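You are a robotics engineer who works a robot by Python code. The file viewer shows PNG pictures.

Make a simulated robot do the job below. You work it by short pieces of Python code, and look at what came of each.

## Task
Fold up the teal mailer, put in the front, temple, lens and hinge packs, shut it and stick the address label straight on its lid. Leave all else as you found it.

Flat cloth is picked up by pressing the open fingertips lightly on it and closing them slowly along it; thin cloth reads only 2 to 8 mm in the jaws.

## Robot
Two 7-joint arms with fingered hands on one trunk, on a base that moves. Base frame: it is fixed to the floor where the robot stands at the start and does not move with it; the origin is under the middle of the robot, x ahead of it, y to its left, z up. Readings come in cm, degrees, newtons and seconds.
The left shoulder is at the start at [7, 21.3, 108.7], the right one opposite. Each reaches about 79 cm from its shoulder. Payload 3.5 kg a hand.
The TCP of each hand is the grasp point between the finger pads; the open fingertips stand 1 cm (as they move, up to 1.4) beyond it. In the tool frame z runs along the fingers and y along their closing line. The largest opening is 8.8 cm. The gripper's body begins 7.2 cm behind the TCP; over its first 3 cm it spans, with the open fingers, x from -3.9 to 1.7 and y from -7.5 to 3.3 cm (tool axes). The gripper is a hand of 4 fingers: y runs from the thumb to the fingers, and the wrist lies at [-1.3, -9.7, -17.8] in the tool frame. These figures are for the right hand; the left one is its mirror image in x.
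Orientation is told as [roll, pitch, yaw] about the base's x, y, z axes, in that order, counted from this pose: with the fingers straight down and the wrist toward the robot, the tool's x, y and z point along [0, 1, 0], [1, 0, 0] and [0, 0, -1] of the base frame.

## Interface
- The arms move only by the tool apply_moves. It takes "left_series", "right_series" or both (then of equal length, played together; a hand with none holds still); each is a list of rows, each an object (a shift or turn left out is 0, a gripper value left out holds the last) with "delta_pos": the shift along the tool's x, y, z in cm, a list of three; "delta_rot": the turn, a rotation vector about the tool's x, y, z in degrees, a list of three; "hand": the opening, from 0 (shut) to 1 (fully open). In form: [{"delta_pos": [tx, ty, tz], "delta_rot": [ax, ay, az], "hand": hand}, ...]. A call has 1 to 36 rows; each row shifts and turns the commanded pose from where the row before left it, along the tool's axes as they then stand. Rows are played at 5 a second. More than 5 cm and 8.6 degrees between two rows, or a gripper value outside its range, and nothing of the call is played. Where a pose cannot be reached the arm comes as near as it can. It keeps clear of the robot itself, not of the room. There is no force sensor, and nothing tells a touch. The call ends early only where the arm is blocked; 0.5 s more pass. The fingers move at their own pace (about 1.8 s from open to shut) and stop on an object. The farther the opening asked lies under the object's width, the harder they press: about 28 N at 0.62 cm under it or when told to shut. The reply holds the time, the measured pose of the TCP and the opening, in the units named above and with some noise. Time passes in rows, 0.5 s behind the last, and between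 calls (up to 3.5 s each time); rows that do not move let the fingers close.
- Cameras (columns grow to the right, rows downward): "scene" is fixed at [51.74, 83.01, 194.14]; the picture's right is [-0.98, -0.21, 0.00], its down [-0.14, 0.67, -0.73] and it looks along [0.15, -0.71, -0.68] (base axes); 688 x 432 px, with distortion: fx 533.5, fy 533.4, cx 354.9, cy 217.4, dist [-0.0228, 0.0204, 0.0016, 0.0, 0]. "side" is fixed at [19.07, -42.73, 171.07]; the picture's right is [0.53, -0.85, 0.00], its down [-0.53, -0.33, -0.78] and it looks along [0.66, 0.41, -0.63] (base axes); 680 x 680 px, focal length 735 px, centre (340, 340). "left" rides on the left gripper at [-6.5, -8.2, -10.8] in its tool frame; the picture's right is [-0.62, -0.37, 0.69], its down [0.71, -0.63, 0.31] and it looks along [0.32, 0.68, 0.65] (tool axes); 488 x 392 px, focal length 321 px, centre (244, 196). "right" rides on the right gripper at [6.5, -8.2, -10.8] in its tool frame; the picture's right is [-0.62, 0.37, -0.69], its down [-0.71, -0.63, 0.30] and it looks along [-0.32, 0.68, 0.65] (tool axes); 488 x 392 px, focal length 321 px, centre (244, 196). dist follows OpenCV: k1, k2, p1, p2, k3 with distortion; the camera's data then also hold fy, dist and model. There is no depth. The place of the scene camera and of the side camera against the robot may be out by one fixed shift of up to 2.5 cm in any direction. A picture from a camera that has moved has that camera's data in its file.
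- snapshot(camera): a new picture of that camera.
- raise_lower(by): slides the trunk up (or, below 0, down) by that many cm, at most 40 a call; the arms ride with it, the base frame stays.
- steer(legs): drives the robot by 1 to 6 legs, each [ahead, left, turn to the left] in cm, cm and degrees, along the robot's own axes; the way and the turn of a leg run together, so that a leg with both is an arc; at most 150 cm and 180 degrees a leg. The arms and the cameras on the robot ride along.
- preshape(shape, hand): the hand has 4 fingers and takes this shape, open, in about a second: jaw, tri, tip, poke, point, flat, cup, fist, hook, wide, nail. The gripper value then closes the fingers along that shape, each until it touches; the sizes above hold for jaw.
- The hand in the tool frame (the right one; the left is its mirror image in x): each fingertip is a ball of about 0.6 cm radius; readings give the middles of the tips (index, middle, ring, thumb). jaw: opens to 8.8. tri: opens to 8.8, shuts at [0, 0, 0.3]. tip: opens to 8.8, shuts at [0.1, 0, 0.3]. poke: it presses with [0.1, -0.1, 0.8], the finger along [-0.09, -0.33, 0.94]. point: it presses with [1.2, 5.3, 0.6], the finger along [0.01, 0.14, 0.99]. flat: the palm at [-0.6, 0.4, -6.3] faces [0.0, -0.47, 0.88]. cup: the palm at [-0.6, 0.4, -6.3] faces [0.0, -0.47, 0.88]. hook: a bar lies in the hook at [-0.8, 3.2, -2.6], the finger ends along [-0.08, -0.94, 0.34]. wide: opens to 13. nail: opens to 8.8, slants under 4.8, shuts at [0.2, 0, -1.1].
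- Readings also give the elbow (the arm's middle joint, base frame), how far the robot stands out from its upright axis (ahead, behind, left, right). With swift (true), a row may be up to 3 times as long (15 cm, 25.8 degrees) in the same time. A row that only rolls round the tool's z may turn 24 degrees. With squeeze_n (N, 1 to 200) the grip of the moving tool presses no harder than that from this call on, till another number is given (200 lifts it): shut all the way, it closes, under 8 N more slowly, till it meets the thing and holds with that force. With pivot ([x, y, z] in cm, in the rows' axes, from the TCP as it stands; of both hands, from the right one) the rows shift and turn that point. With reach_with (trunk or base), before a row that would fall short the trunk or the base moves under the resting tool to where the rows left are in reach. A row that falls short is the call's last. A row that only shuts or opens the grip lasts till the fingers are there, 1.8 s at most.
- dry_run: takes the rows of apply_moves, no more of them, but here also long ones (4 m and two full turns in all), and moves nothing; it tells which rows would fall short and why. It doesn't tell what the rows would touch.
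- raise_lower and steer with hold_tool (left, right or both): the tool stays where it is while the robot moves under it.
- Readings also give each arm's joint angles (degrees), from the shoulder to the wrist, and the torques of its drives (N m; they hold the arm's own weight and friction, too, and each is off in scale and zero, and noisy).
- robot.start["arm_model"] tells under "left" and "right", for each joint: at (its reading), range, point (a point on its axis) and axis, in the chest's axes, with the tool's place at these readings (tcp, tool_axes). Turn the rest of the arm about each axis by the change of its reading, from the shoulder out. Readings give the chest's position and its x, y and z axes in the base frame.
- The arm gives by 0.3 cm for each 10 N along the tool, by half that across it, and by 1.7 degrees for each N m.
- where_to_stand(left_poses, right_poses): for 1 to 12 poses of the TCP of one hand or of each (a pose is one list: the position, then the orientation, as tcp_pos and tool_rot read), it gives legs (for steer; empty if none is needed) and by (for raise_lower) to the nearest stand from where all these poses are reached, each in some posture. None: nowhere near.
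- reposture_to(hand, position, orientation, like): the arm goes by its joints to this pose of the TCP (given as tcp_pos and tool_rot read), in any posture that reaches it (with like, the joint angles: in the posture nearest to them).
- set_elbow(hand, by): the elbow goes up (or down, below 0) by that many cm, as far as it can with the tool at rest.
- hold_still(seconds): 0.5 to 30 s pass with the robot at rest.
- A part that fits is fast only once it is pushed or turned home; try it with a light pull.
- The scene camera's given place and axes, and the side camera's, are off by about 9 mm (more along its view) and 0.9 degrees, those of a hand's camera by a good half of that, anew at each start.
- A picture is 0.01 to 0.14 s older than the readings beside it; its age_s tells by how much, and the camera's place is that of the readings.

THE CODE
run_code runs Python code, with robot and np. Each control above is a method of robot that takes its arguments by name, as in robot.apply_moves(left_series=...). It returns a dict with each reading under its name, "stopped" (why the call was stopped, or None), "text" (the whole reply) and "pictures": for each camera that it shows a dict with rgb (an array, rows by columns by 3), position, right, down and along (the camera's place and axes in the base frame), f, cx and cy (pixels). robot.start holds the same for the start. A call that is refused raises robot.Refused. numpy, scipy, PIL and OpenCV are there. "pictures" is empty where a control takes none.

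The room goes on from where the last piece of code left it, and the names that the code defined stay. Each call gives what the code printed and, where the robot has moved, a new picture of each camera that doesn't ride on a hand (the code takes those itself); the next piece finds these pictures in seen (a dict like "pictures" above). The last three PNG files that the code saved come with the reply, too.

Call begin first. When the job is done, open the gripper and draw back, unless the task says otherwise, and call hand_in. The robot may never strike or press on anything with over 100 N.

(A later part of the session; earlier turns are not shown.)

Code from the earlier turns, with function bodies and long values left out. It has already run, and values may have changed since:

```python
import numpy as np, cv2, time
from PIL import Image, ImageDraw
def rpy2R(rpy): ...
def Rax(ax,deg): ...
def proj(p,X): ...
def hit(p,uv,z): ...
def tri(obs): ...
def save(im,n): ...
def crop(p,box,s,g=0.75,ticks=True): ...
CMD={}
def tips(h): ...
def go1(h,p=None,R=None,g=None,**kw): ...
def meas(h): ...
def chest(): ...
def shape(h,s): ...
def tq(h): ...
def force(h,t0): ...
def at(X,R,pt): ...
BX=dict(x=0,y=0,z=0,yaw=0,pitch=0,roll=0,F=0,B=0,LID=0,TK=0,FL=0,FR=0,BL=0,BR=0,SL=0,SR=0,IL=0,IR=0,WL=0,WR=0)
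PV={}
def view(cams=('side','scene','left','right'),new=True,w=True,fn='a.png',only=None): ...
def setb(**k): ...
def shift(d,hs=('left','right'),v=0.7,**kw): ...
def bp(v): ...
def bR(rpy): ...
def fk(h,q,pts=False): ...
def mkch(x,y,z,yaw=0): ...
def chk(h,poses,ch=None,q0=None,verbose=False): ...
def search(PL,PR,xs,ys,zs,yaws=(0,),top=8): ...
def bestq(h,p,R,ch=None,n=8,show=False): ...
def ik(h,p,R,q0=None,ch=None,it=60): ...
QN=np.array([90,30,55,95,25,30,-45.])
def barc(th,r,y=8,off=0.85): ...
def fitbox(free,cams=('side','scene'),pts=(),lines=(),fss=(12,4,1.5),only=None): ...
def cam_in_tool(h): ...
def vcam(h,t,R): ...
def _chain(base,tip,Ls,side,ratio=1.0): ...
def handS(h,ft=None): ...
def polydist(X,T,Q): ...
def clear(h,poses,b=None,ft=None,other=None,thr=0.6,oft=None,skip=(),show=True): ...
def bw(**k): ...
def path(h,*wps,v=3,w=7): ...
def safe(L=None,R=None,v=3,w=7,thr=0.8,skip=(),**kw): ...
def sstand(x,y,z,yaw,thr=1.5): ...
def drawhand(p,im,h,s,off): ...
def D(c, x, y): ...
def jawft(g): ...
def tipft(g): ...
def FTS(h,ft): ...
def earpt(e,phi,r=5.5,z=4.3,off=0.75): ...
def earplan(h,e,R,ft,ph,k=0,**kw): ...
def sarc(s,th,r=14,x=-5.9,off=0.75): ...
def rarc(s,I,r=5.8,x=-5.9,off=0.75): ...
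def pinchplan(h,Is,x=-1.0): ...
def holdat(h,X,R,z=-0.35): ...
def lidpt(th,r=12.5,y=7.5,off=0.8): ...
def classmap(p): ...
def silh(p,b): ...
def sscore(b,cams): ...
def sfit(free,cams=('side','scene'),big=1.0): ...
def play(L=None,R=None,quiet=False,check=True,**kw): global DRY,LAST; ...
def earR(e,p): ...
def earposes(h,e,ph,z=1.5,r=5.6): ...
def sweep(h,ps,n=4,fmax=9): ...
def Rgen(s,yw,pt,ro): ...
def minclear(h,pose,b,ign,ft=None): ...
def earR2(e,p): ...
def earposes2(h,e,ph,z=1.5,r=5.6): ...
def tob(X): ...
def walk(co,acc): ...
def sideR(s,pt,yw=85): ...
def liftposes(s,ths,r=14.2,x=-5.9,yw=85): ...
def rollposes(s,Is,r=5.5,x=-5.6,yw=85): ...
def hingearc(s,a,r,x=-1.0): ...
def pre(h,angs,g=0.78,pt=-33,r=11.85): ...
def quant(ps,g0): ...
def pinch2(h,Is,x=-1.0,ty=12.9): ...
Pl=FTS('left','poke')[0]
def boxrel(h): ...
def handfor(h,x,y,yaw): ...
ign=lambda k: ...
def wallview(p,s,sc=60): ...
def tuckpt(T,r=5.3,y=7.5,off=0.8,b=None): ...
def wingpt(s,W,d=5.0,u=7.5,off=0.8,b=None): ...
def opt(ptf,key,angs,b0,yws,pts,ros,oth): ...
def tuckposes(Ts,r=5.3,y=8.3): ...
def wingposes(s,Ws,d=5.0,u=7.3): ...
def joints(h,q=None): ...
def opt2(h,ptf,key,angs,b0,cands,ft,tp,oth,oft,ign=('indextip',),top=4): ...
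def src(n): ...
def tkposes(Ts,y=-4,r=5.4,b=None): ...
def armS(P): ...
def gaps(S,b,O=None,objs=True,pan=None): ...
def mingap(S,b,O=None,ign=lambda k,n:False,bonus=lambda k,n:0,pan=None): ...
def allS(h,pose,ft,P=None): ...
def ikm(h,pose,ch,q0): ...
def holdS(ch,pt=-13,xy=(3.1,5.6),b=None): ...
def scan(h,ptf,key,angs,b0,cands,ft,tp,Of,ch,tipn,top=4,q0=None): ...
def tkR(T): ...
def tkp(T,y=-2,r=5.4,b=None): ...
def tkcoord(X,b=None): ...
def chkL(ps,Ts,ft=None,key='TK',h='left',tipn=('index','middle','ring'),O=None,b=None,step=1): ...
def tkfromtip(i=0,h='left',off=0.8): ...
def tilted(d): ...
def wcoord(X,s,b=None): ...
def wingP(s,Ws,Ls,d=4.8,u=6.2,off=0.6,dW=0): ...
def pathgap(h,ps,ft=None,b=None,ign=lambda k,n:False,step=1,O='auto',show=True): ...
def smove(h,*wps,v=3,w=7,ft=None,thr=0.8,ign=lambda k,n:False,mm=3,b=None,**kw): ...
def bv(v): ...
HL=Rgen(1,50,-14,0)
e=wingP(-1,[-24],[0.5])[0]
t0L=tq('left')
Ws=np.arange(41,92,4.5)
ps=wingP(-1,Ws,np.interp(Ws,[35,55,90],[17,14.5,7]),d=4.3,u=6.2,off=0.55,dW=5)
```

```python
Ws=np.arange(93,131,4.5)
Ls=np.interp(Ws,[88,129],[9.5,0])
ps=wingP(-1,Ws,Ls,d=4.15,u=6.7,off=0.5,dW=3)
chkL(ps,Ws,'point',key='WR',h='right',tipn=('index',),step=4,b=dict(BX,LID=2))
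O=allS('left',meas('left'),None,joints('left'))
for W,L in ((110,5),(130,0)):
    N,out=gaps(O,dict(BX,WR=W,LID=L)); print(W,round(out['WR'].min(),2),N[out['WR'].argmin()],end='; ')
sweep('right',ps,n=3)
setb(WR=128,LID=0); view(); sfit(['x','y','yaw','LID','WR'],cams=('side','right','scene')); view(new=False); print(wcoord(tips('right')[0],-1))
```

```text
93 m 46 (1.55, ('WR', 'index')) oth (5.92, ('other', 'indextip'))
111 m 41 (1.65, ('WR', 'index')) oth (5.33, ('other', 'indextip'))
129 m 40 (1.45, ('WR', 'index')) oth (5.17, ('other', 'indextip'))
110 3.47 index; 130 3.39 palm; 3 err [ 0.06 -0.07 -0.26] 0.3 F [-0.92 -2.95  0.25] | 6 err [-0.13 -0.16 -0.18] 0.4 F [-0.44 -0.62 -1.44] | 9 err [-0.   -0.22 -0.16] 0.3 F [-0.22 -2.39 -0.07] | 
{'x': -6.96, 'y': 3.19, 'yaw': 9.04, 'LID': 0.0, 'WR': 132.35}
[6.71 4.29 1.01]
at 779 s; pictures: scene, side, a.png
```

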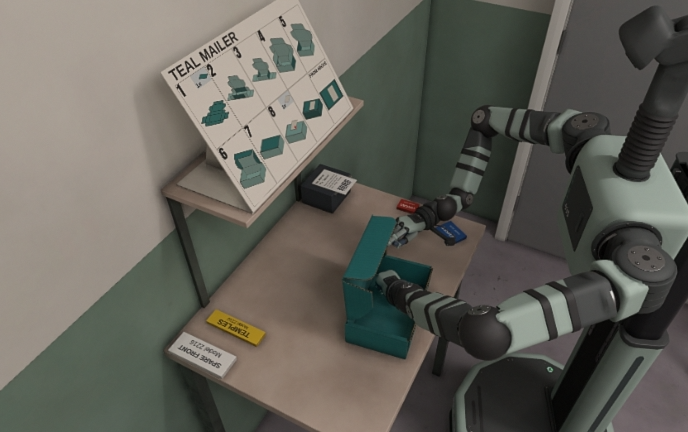

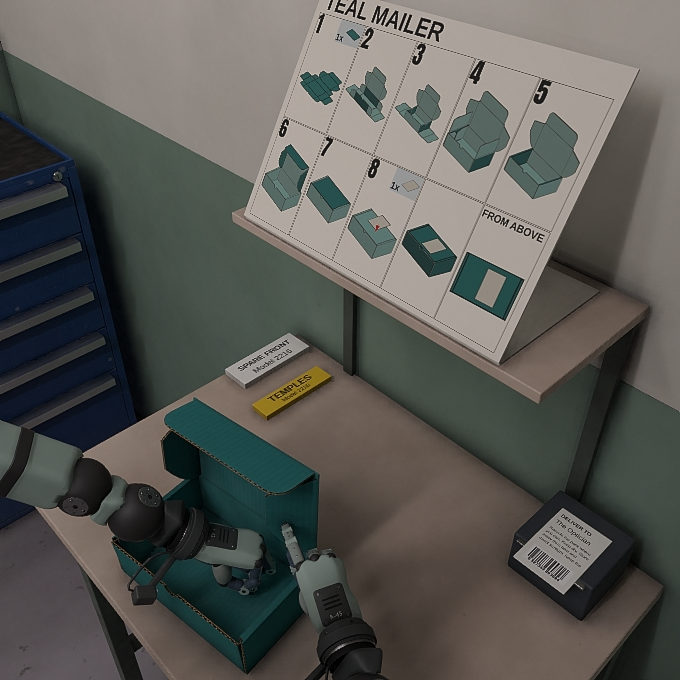

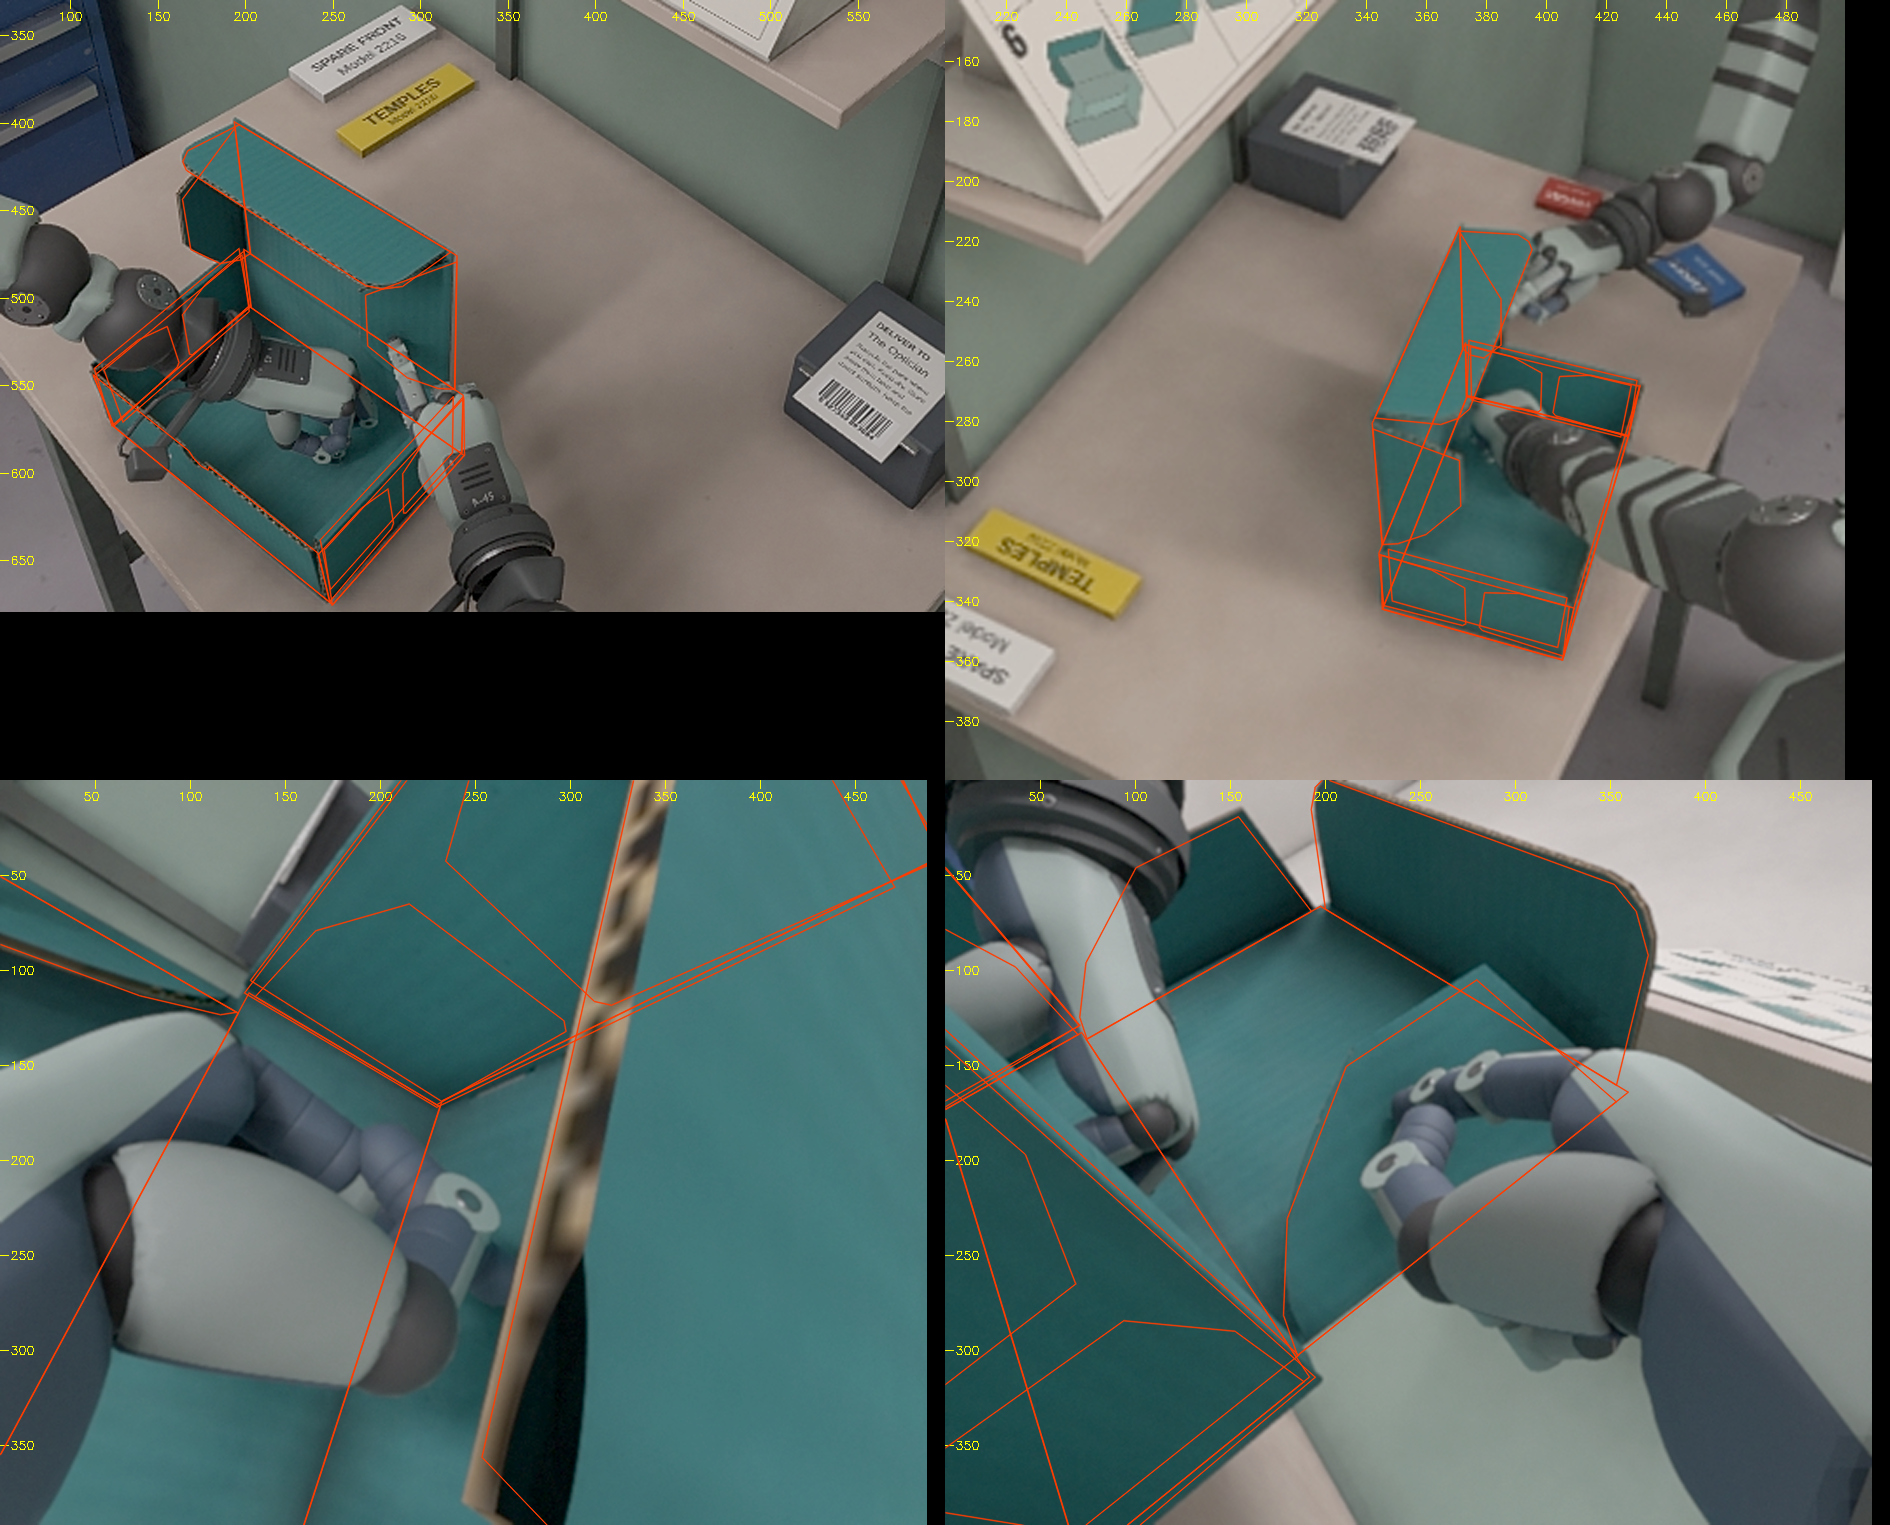

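```python
setb(x=-7.05,y=3.35,yaw=8.2)
Ws=np.arange(124,55,-8.)
ps=wingP(-1,Ws,np.interp(Ws,[88,128],[3,0]),d=4.3,u=6.7,off=0.65,dW=10)
play(R=ps)
p,Rr=CMD['right']; go1('right',p+bv([0,-3,0]),Rr,v=2)
setb(WR=88,LID=2); view(); sfit(['x','y','yaw','LID','WR'],cams=('side','right','scene')); view(new=False)
```

```text
R pos [ -0.06 -12.83   9.67] rpy [  7.9 -48.8  83.6] err [ 0.1  -0.   -0.23] 0.3deg w 0.0 q [ 77.  51.  52.  85. -41. -33. -93.]
R pos [  0.65 -15.71   9.77] rpy [  7.9 -48.9  83.5] err [ 0.39  0.08 -0.13] 0.4deg w 0.0 q [ 77.  54.  51.  84. -43. -37. -91.]
{'x': -7.05, 'y': 3.41, 'yaw': 8.52, 'LID': 3.1, 'WR': 87.2}
at 782 s; pictures: scene, side, a.png
```

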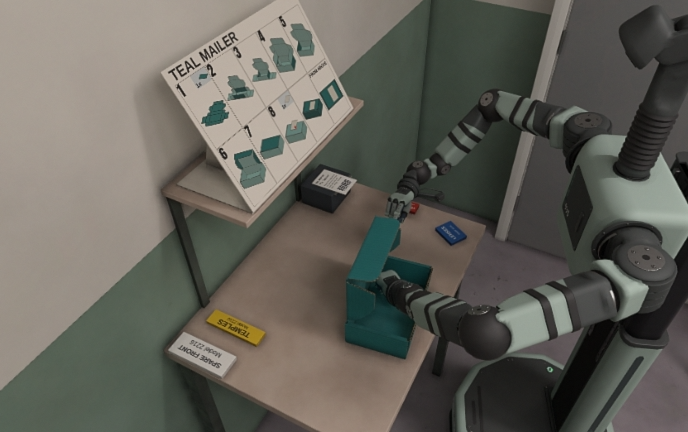

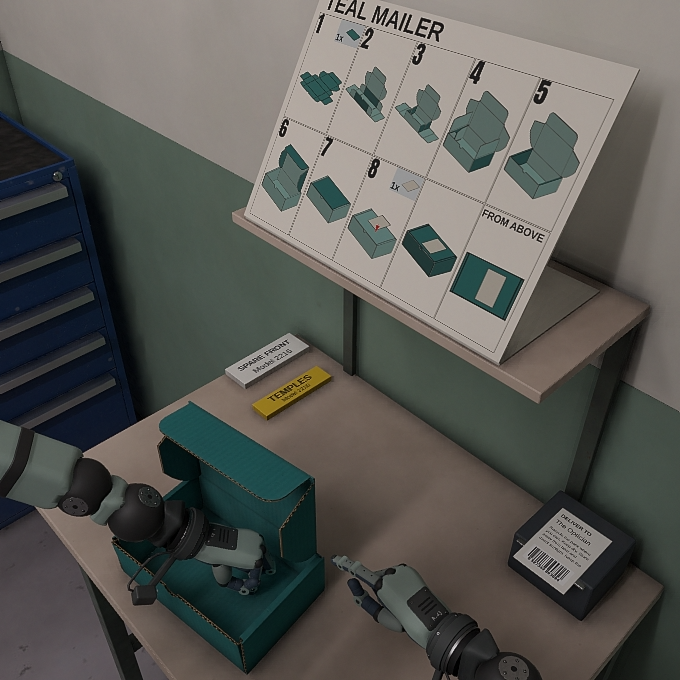

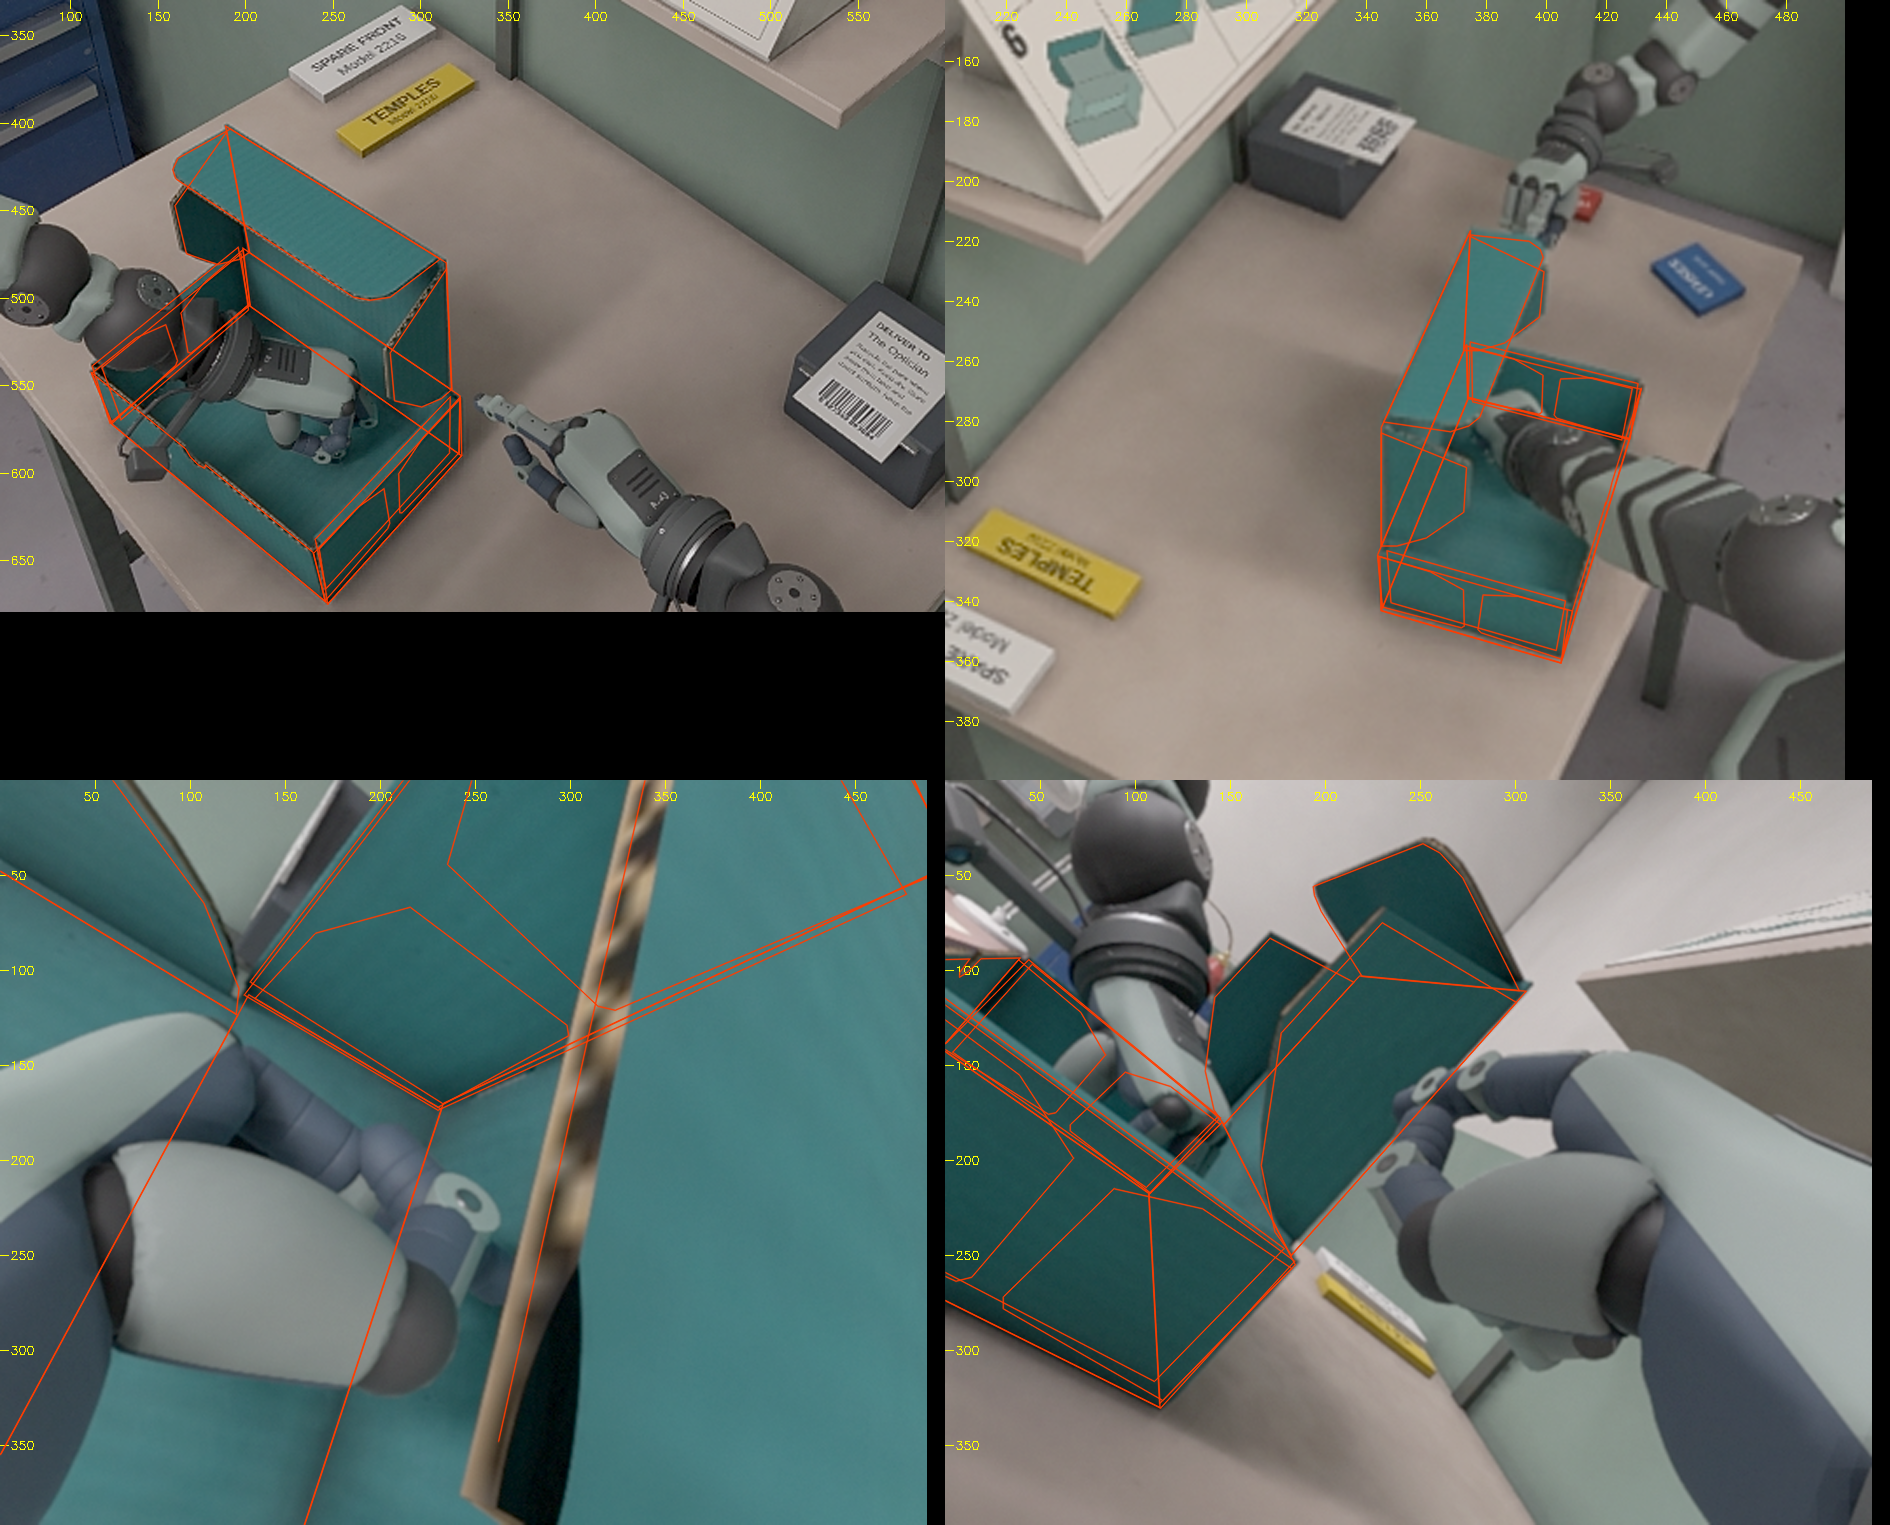

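```python
setb(yaw=8.3)
p,Rr=CMD['left']; go1('left',p+[0,0,2.4],Rr,v=0.6)
smove('left',(at(bp([-2.5,-3.5,9]),HL,Pl),HL),(at(bp([-6.5,0,17]),HL,Pl),HL),(at(bp([-6.5,4,27]),HL,Pl),HL),ign=lambda k,n:k in('base','table'))
p,Rr=CMD['right']
smove('right',(p+[2,-4,8],Rr),([4,-18,28],rpy2R([0,-40,75])))
view(w=False)
for c in ('side','scene','left','right'): save(PV[c]['rgb'] if False else Image.fromarray(PV[c]['rgb']),c+'.png') if c in('right',) else None
```

```text
L pos [-4.55 -1.56  1.89] rpy [ -0.  -13.8 -41.6] err [ 0.24 -0.02  0.14] 0.2deg w 0.0 q [ 87.  28.  55.  94.   3.   4. -93.]
left gap (2.58, ('TK', 'palm'), 4) of 11 margin 19
L pos [-14.24   6.96  27.19] rpy [  0.  -13.9 -41.6] err [-0.16  0.24  0.14] 0.1deg w 0.0 q [130.  60.  60. 123.  31. -14. -78.]
right gap (5.9, ('WR', 'indextip'), 0) of 8 margin 33
R pos [  4.39 -17.97  27.51] rpy [  0.  -39.9  74.9] err [ 0.39  0.03 -0.49] 0.1deg w 0.0 q [124.  71.  45. 111.  -4. -18. -89.]
Traceback (most recent call last):
  File "code174", line 7, in <module>
    for c in ('side','scene','left','right'): save(PV[c]['rgb'] if False else Image.fromarray(PV[c]['rgb']),c+'.png') if c in('right',) else None
                                              ~~~~^^^^^^^^^^^^^^^^^^^^^^^^^^^^^^^^^^^^^^^^^^^^^^^^^^^^^^^^^^^^^^^^^^^
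TypeError: a bytes-like object is required, not 'Image'
at 789 s; pictures: scene, side, a.png
```

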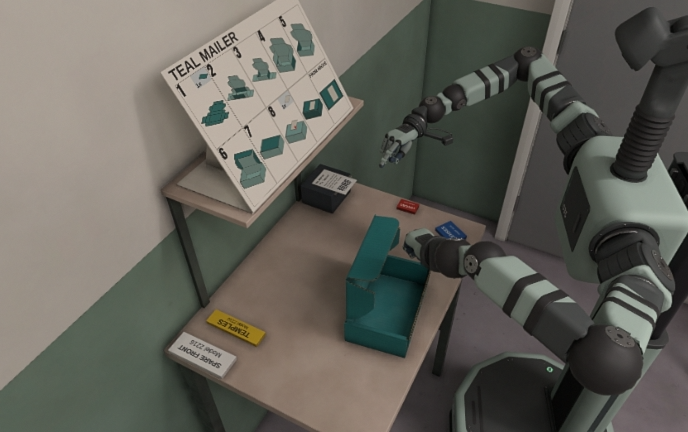

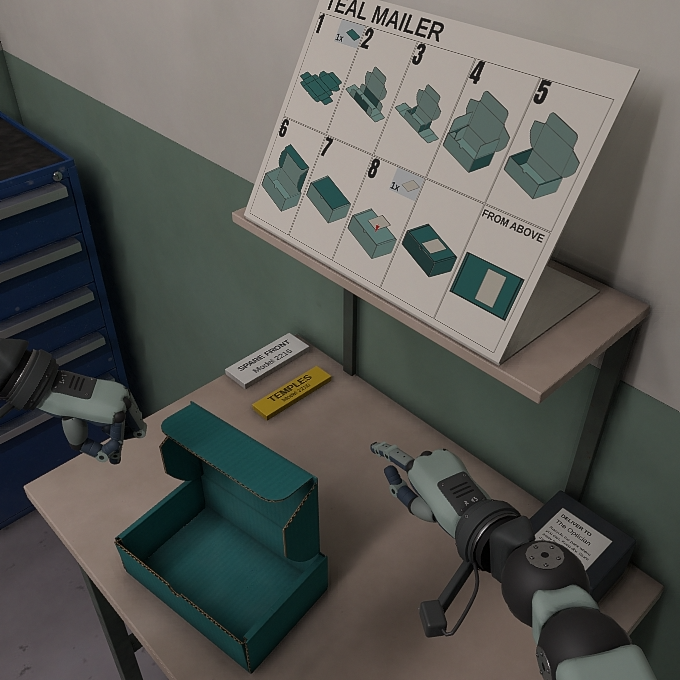

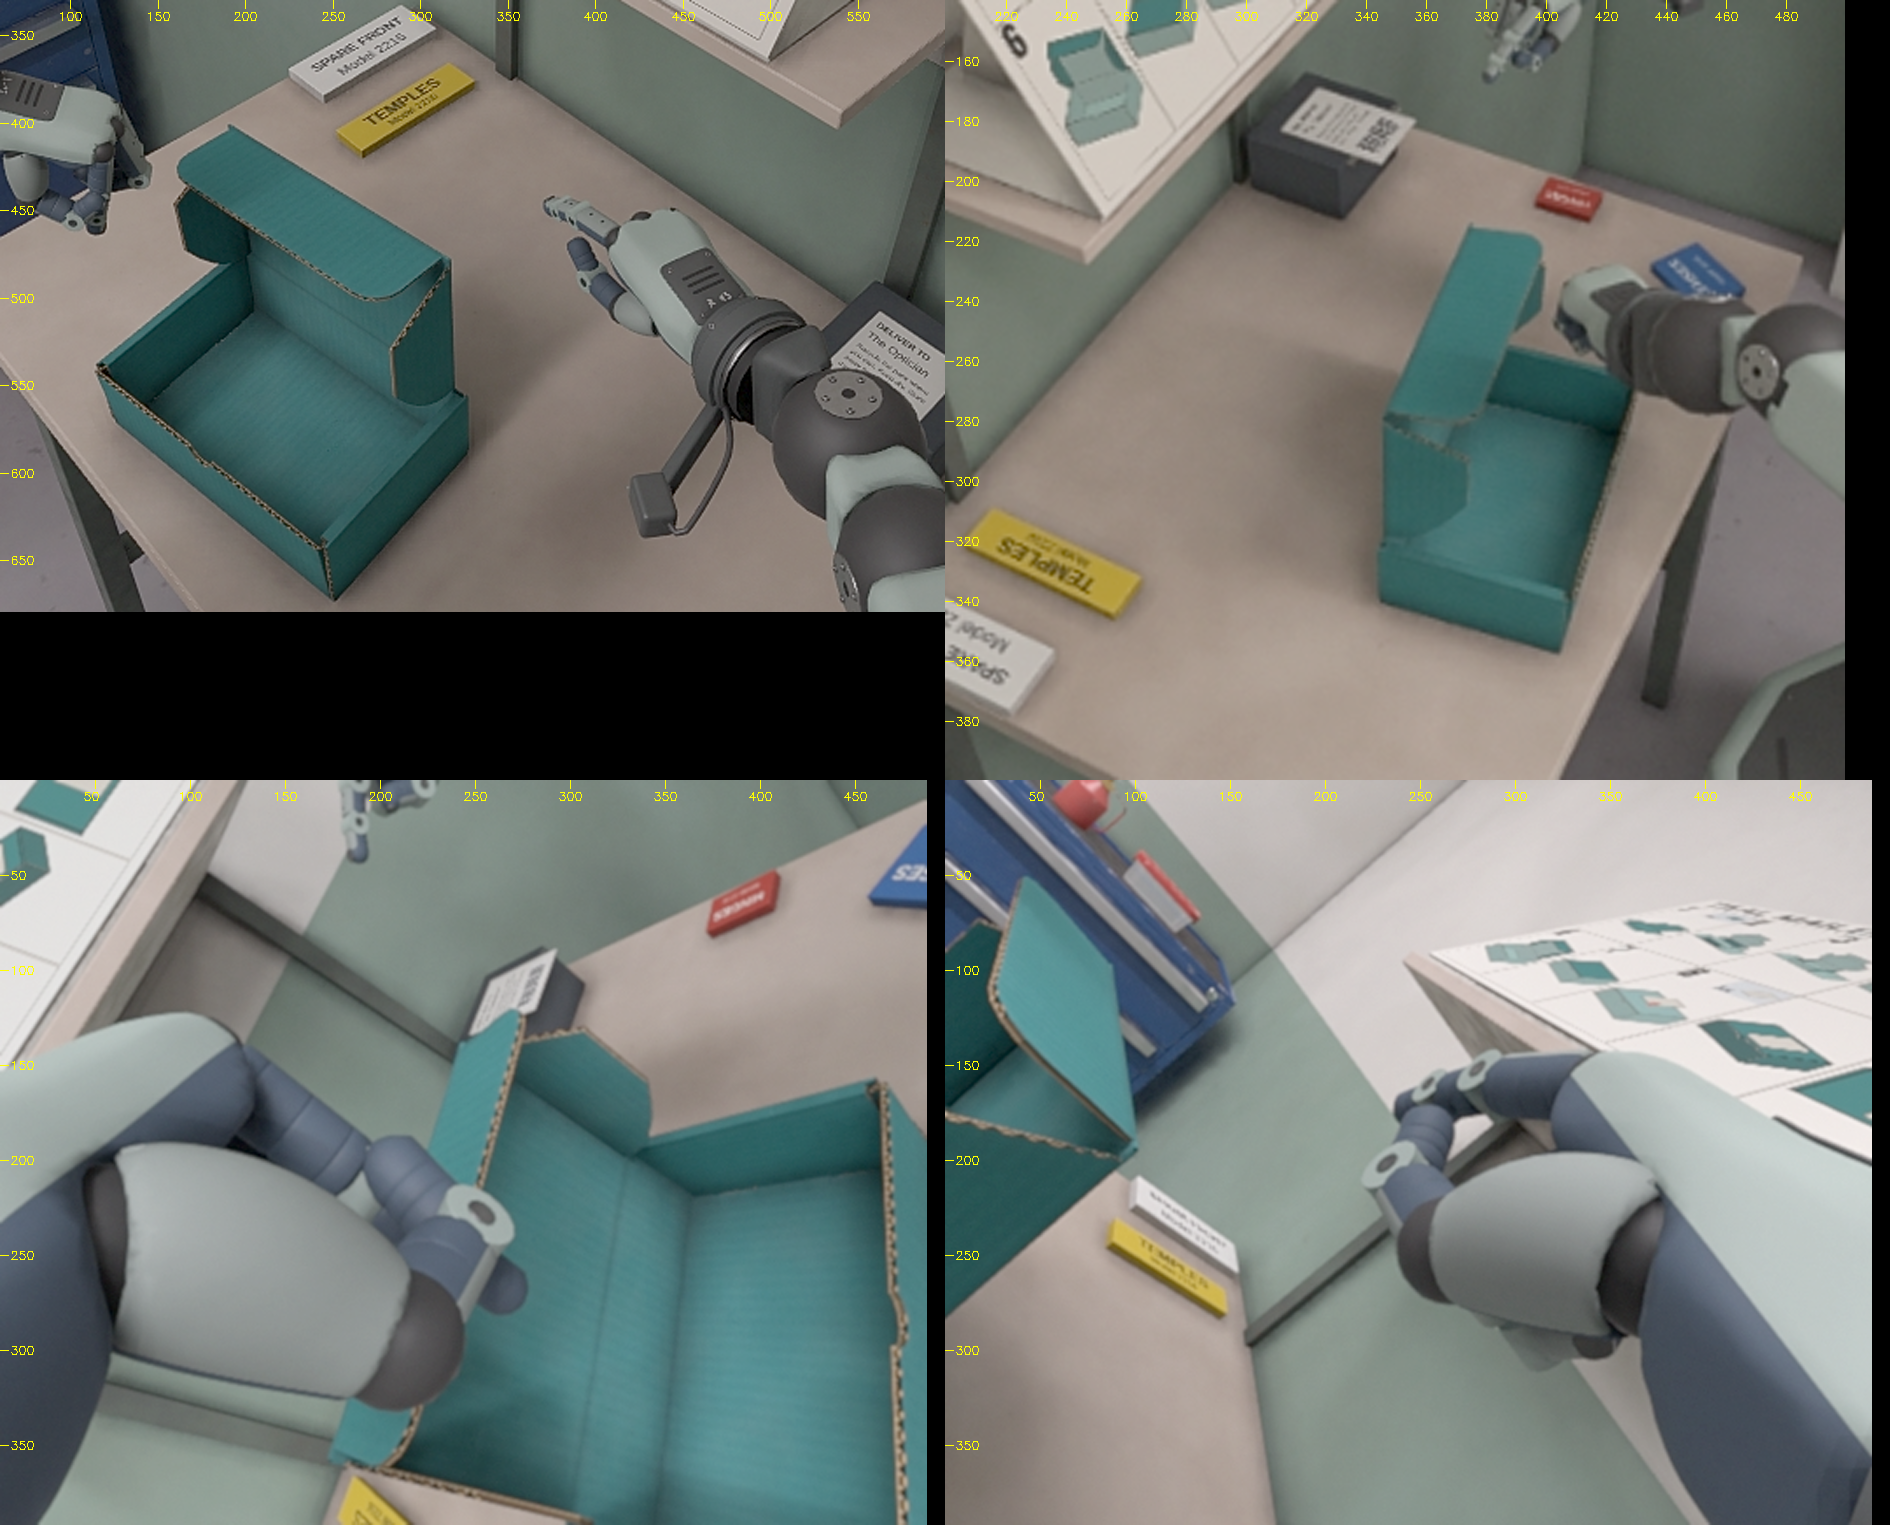

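```python
sfit(['x','y','yaw','LID','TK','WL','WR'],cams=('side','scene','left'))
import inspect
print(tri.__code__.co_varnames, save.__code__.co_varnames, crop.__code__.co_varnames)
print(tri([(PV['side'],(74,160)),(PV['right'],(153,117))]))
for uv in [(0,527),(35,508)]: print(hit(PV['side'],uv,-82.25))
print('leg foot',hit(PV['scene'],(437,376),-82.25))
print('base',[hit(PV['scene'],uv,-62).round(0) for uv in [(452,405),(463,378),(500,355),(548,357)]])
print(chest())
```

```text
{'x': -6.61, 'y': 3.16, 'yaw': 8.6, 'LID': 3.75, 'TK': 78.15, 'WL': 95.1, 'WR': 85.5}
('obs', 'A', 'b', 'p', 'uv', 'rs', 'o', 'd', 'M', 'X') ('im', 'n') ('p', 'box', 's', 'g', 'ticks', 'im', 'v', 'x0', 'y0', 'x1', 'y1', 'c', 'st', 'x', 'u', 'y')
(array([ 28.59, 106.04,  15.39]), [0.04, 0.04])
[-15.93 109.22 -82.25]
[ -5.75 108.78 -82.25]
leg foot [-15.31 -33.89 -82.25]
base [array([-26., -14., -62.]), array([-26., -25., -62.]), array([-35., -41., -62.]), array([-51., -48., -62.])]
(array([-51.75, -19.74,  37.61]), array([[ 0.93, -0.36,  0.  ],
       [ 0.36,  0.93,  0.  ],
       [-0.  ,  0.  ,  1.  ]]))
at 789 s; pictures: none, as the robot has not moved
```

```python
save(crop(PV['side'],(215,325,345,425),10),'a.png'); save(crop(PV['scene'],(160,300,275,385),11),'b.png')
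```

```text
at 789 s; pictures: a.png, b.png
```

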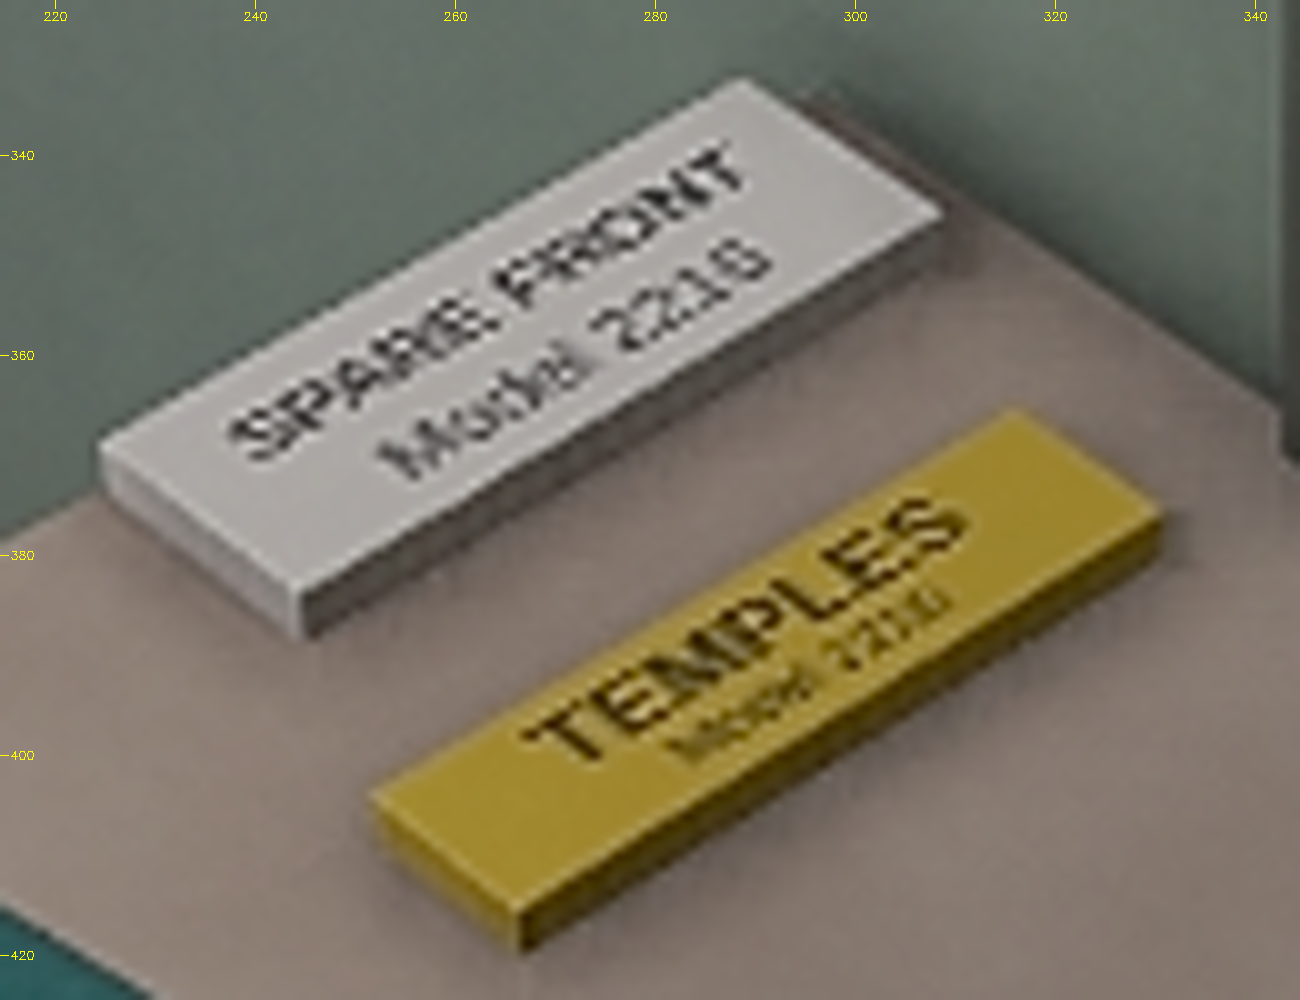

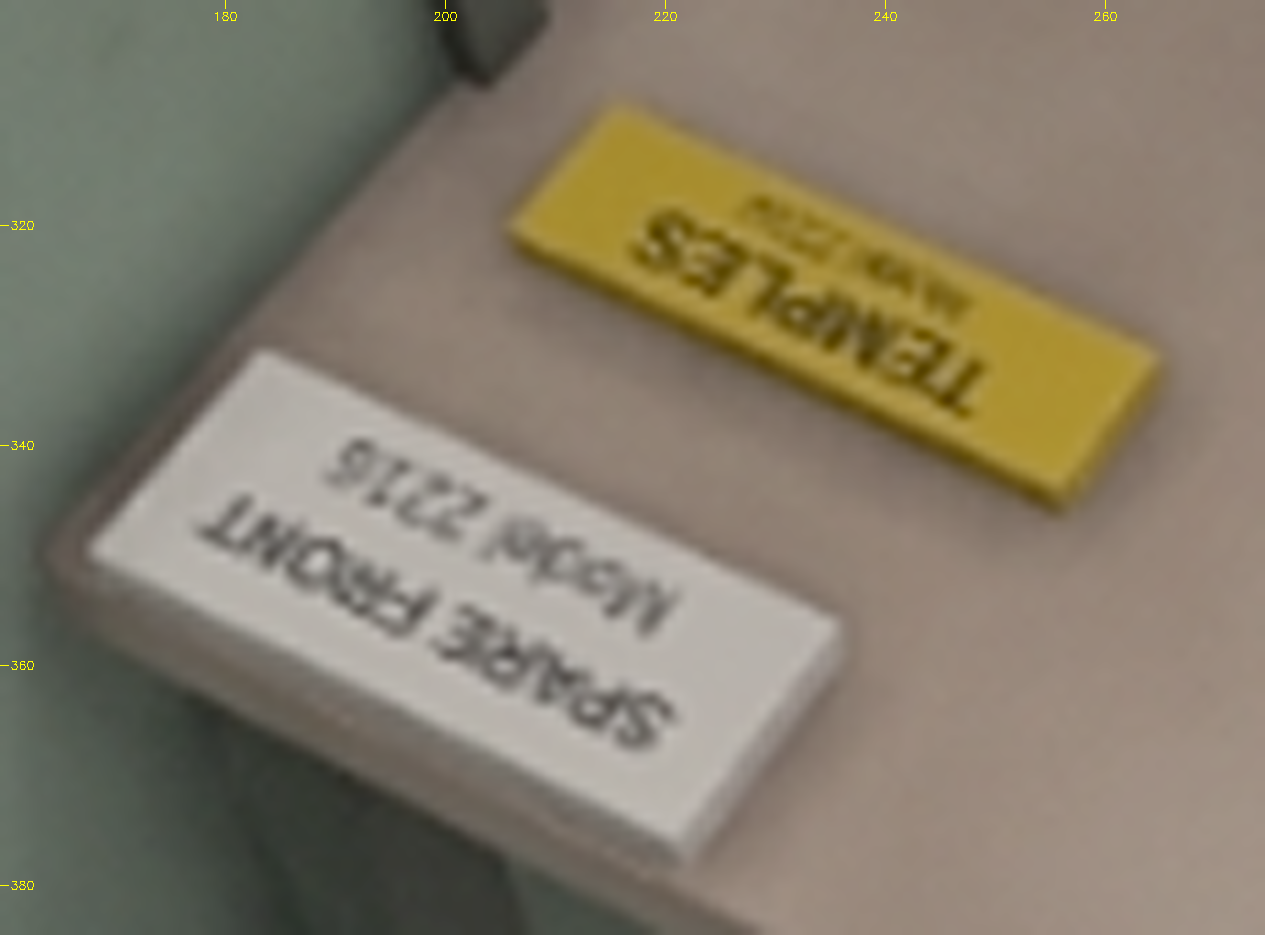

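```python
from scipy.optimize import least_squares
ZT=-0.3
def corner(v,c):
    cx,cy,yaw,L,W,H=v[:6]; z0=v[6] if len(v)>6 else ZT
    return np.array([cx,cy,z0])+Rax([0,0,1],yaw)@np.array([c[0]*L/2,c[1]*W/2,c[2]*H])
def cfit(obs,v0,free=None):
    v0=np.array(v0,float); free=list(range(len(v0))) if free is None else free
    def f(x):
        v=v0.copy(); v[free]=x
        return np.concatenate([np.ravel(proj(p,corner(v,c)))-np.array(uv) for p,c,uv in obs])
    s=least_squares(f,v0[free]); v=v0.copy(); v[free]=s.x; print('fit',v.round(2),'rms %.2f'%np.sqrt(np.mean(s.fun**2))); return v
def cp(box,s): return lambda x,y:(box[0]+x/s-0.5,box[1]+y/s-0.5)
a=cp((215,325),10); b_=cp((160,300),11); Ps,Pc=PV['side'],PV['scene']
PK={}
PK['front']=cfit([(Ps,(-1,1,1),a(98,445)),(Ps,(-1,-1,1),a(300,592)),(Ps,(1,-1,1),a(943,212)),(Ps,(1,1,1),a(742,75)),(Ps,(-1,-1,0),a(303,642)),
  (Pc,(1,-1,1),b_(262,347)),(Pc,(-1,-1,1),b_(840,622)),(Pc,(-1,1,1),b_(680,845)),(Pc,(1,1,1),b_(88,552))],[27,34,0,16,6,1.5,-0.3])
PK['temples']=cfit([(Ps,(-1,1,1),a(370,797)),(Ps,(-1,-1,1),a(517,912)),(Ps,(1,-1,1),a(1162,512)),(Ps,(1,1,1),a(1015,405)),(Ps,(-1,-1,0),a(520,955)),
  (Pc,(1,-1,1),b_(618,98)),(Pc,(-1,-1,1),b_(1160,355)),(Pc,(-1,1,1),b_(1060,495)),(Pc,(1,1,1),b_(508,228))],[25,24,0,16,4,1.3,-0.3])
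Rp=rpy2R([0,0,-90])
PLp=[(np.array([26.8,34.6,z]),Rp) for z in (12,0.6)]+[(np.array([24.5,24.5,0.6]),Rp)]
search(PLp,[],[-46,-42,-38],[5,15,25],[26,32,38],[-40,-25,-10],top=10)
```

```text
fit [26.69 34.86  0.99 15.51  5.76  1.14  0.08] rms 0.20
fit [24.26 25.04  0.06 14.94  3.97  1.    0.14] rms 0.20
[54.3, 54.3, 99.0, -38.0, 25.0, 38.0, -25.0]
[47.2, 47.2, 99.0, -42.0, 25.0, 26.0, -25.0]
[46.3, 46.3, 99.0, -38.0, 15.0, 38.0, -25.0]
[45.4, 45.4, 99.0, -38.0, 25.0, 32.0, -25.0]
[42.7, 42.7, 99.0, -42.0, 25.0, 32.0, -25.0]
[42.1, 42.1, 99.0, -42.0, 25.0, 38.0, -40.0]
[40.2, 40.2, 99.0, -38.0, 15.0, 32.0, -25.0]
[38.7, 38.7, 99.0, -38.0, 15.0, 26.0, -10.0]
[38.3, 38.3, 99.0, -38.0, 25.0, 26.0, -10.0]
[38.3, 38.3, 99.0, -46.0, 25.0, 32.0, -40.0]
at 789 s; pictures: none, as the robot has not moved
```

```python
for st in [(-42,15,38,-25),(-40,14,36,-25),(-40,14,38,-20),(-40,12,36,-20),(-42,15,34,-25)]:
    print(st,round(chk('left',PLp,mkch(*st),QN),1))
Rb=bR([0,0,0])
PLq=[(bp([-6,0,16]),Rb),(bp([1,0,8]),Rb),(bp([1.5,0,1]),Rb)]
search(PLq,[],[-66,-60,-54],[-20,-10,0,10],[38,44],[-10,5,20],top=8)
for g in (0.95,0.8):
  for x in (1,1.5,2):
    print(g,x,mingap(allS('left',(bp([x,0,1.1]),Rb),jawft(g)),BX,ign=lambda k,n:k in('base','table')))
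```

```text
(-42, 15, 38, -25) -0.9
(-40, 14, 36, -25) 36.7
(-40, 14, 38, -20) 12.0
(-40, 12, 36, -20) 17.8
(-42, 15, 34, -25) 26.4
[40.8, 40.8, 99.0, -66.0, -20.0, 44.0, 5.0]
[37.9, 37.9, 99.0, -66.0, -20.0, 38.0, 5.0]
[33.6, 33.6, 99.0, -60.0, -20.0, 38.0, 20.0]
[32.6, 32.6, 99.0, -60.0, -20.0, 44.0, 20.0]
[31.9, 31.9, 99.0, -66.0, -10.0, 44.0, 5.0]
[31.9, 31.9, 99.0, -66.0, -10.0, 38.0, 5.0]
[29.8, 29.8, 99.0, -66.0, 0.0, 38.0, -10.0]
[29.7, 29.7, 99.0, -60.0, -10.0, 44.0, 5.0]
0.95 1 (0.34, ('B', 'middle'))
0.95 1.5 (-0.16, ('B', 'middle'))
0.95 2 (-0.66, ('B', 'middle'))
0.8 1 (0.68, ('B', 'middle'))
0.8 1.5 (0.18, ('B', 'middle'))
0.8 2 (-0.32, ('B', 'middle'))
at 789 s; pictures: none, as the robot has not moved
```

```python
res=[]
for x,y in [(-38,8),(-40,10),(-42,13),(-36,6),(-45,18)]:
  for z in (28,34):
    for yw in (-35,-25,-15):
      res.append((round(chk('left',PLp,mkch(x,y,z,yw),QN),1),x,y,z,yw,round(np.hypot(x+15.3,y-33.7),1)))
res.sort(reverse=True); print(res[:10])
print(chk('left',PLp,mkch(*res[0][1:5]),QN,verbose=True))
```

```text
[(np.float64(41.3), -38, 8, 34, -25, np.float64(34.3)), (np.float64(37.5), -40, 10, 28, -25, np.float64(34.2)), (np.float64(37.5), -42, 13, 34, -35, np.float64(33.8)), (np.float64(37.3), -36, 6, 28, -15, np.float64(34.6)), (np.float64(37.1), -36, 6, 34, -25, np.float64(34.6)), (np.float64(36.4), -45, 18, 28, -35, np.float64(33.6)), (np.float64(35.0), -38, 8, 28, -15, np.float64(34.3)), (np.float64(34.9), -38, 8, 28, -25, np.float64(34.3)), (np.float64(34.9), -42, 13, 28, -25, np.float64(33.8)), (np.float64(34.8), -36, 6, 34, -15, np.float64(34.6))]
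  l [26.8 34.6 12. ] q [ 125.   57.    8.   56.    6.  -71. -114.] score 44.0 elbow [ 1. 41. 41.] wrist [28. 44. 30.]
  l [26.8 34.6  0.6] q [  94.   58.   25.   43.  -10.  -67. -109.] score 41.3 elbow [ 3. 39. 33.] wrist [28. 44. 18.]
  l [24.5 24.5  0.6] q [ 109.   53.   14.   68.   -8.  -48. -103.] score 60.9 elbow [ 4. 38. 37.] wrist [26. 34. 18.]
41.28824655751489
at 789 s; pictures: none, as the robot has not moved
```

```python
def crel(v,rpy=None):
    c,C=chest(); yw=np.degrees(np.arctan2(C[1,0],C[0,0])); Rz=Rax([0,0,1],yw)
    return (c+Rz@np.array(v,float), None if rpy is None else Rz@rpy2R(rpy))
smove('right',crel([42,-36,-10],[0,-25,35]))
smove('left',crel([46,30,-4],[0,-20,-55]))
shape('left','jaw'); shape('right','jaw')
sstand(-40,10,32,-27)
view(w=False)
```

```text
right gap (9, None, 0) of 7 margin 24
R pos [  0.58 -38.01  27.49] rpy [  0.1 -25.   56.1] err [ 0.13  0.03 -0.12] 0.2deg w 0.0 q [145. 107.  64. 119.  60. -18. -99.]
left gap (9, None, 0) of 7 margin 23
L pos [-19.89  24.96  33.3 ] rpy [  0.1 -20.1 -33.7] err [-0.07  0.11 -0.31] 0.1deg w 0.0 q [147.  81.  56. 105.  52. -37. -99.]
left shelf-flange -0.9@31; shelf-middle 0.2@24; shelf-middletip 1.5@24; shelf-palm -1.3@29; shelf-ring -1.2@25; shelf-ringtip 1.1@24; shelf-wrist 1.0@23
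Traceback (most recent call last):
  File "code180", line 7, in <module>
    sstand(-40,10,32,-27)
    ~~~~~~^^^^^^^^^^^^^^^
RuntimeError: stand not clear, nothing moved
at 795 s; pictures: scene, side
```

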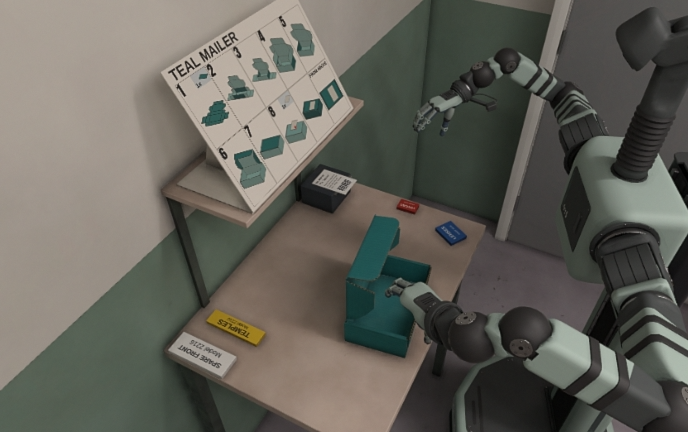

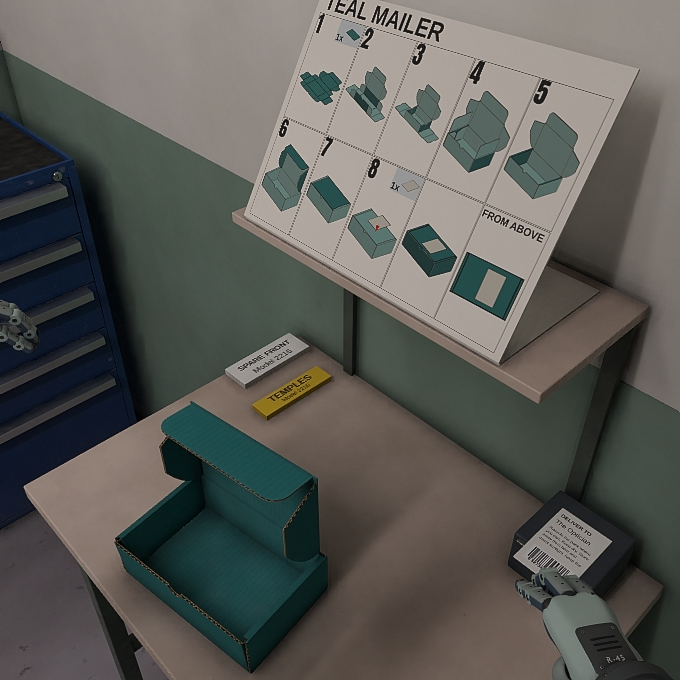

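```python
sstand(-48,10,34,-12)
smove('left',([4,42,14],rpy2R([0,0,-75])))
sstand(-40,10,32,-27)
view(w=False)
```

```text
chest [-48.12   9.78  34.05]
L pos [ 2.58 30.78 29.92] rpy [  0.1 -20.1 -65.6] err [0. 0. 0.] 0.0deg w 8.74 q [146.  81.  57. 105.  52. -37. -99.]
R pos [-13.26 -33.43  24.06] rpy [  0.1 -24.9  24.1] err [0. 0. 0.] 0.0deg w 8.3 q [146. 107.  64. 119.  60. -18. -99.]
left gap (9, None, 0) of 7 margin 22
L pos [ 4.16 41.57 14.06] rpy [ -0.3   0.1 -75. ] err [ 0.16 -0.43  0.06] 0.3deg w 8.74 q [ 133.   71.   39.   84.   56.  -43. -134.]
chest [-40.06   9.97  32.07]
L pos [19.24 25.22 11.77] rpy [ -0.1   0.1 -91.8] err [0. 0. 0.] 0.0deg w 8.74 q [ 134.   71.   38.   84.   55.  -43. -133.]
R pos [-19.4  -41.68  21.96] rpy [ -0.  -25.    7.3] err [0. 0. 0.] 0.0deg w 8.3 q [ 145.  107.   64.  119.   60.  -18. -100.]
at 805 s; pictures: scene, side, a.png
```

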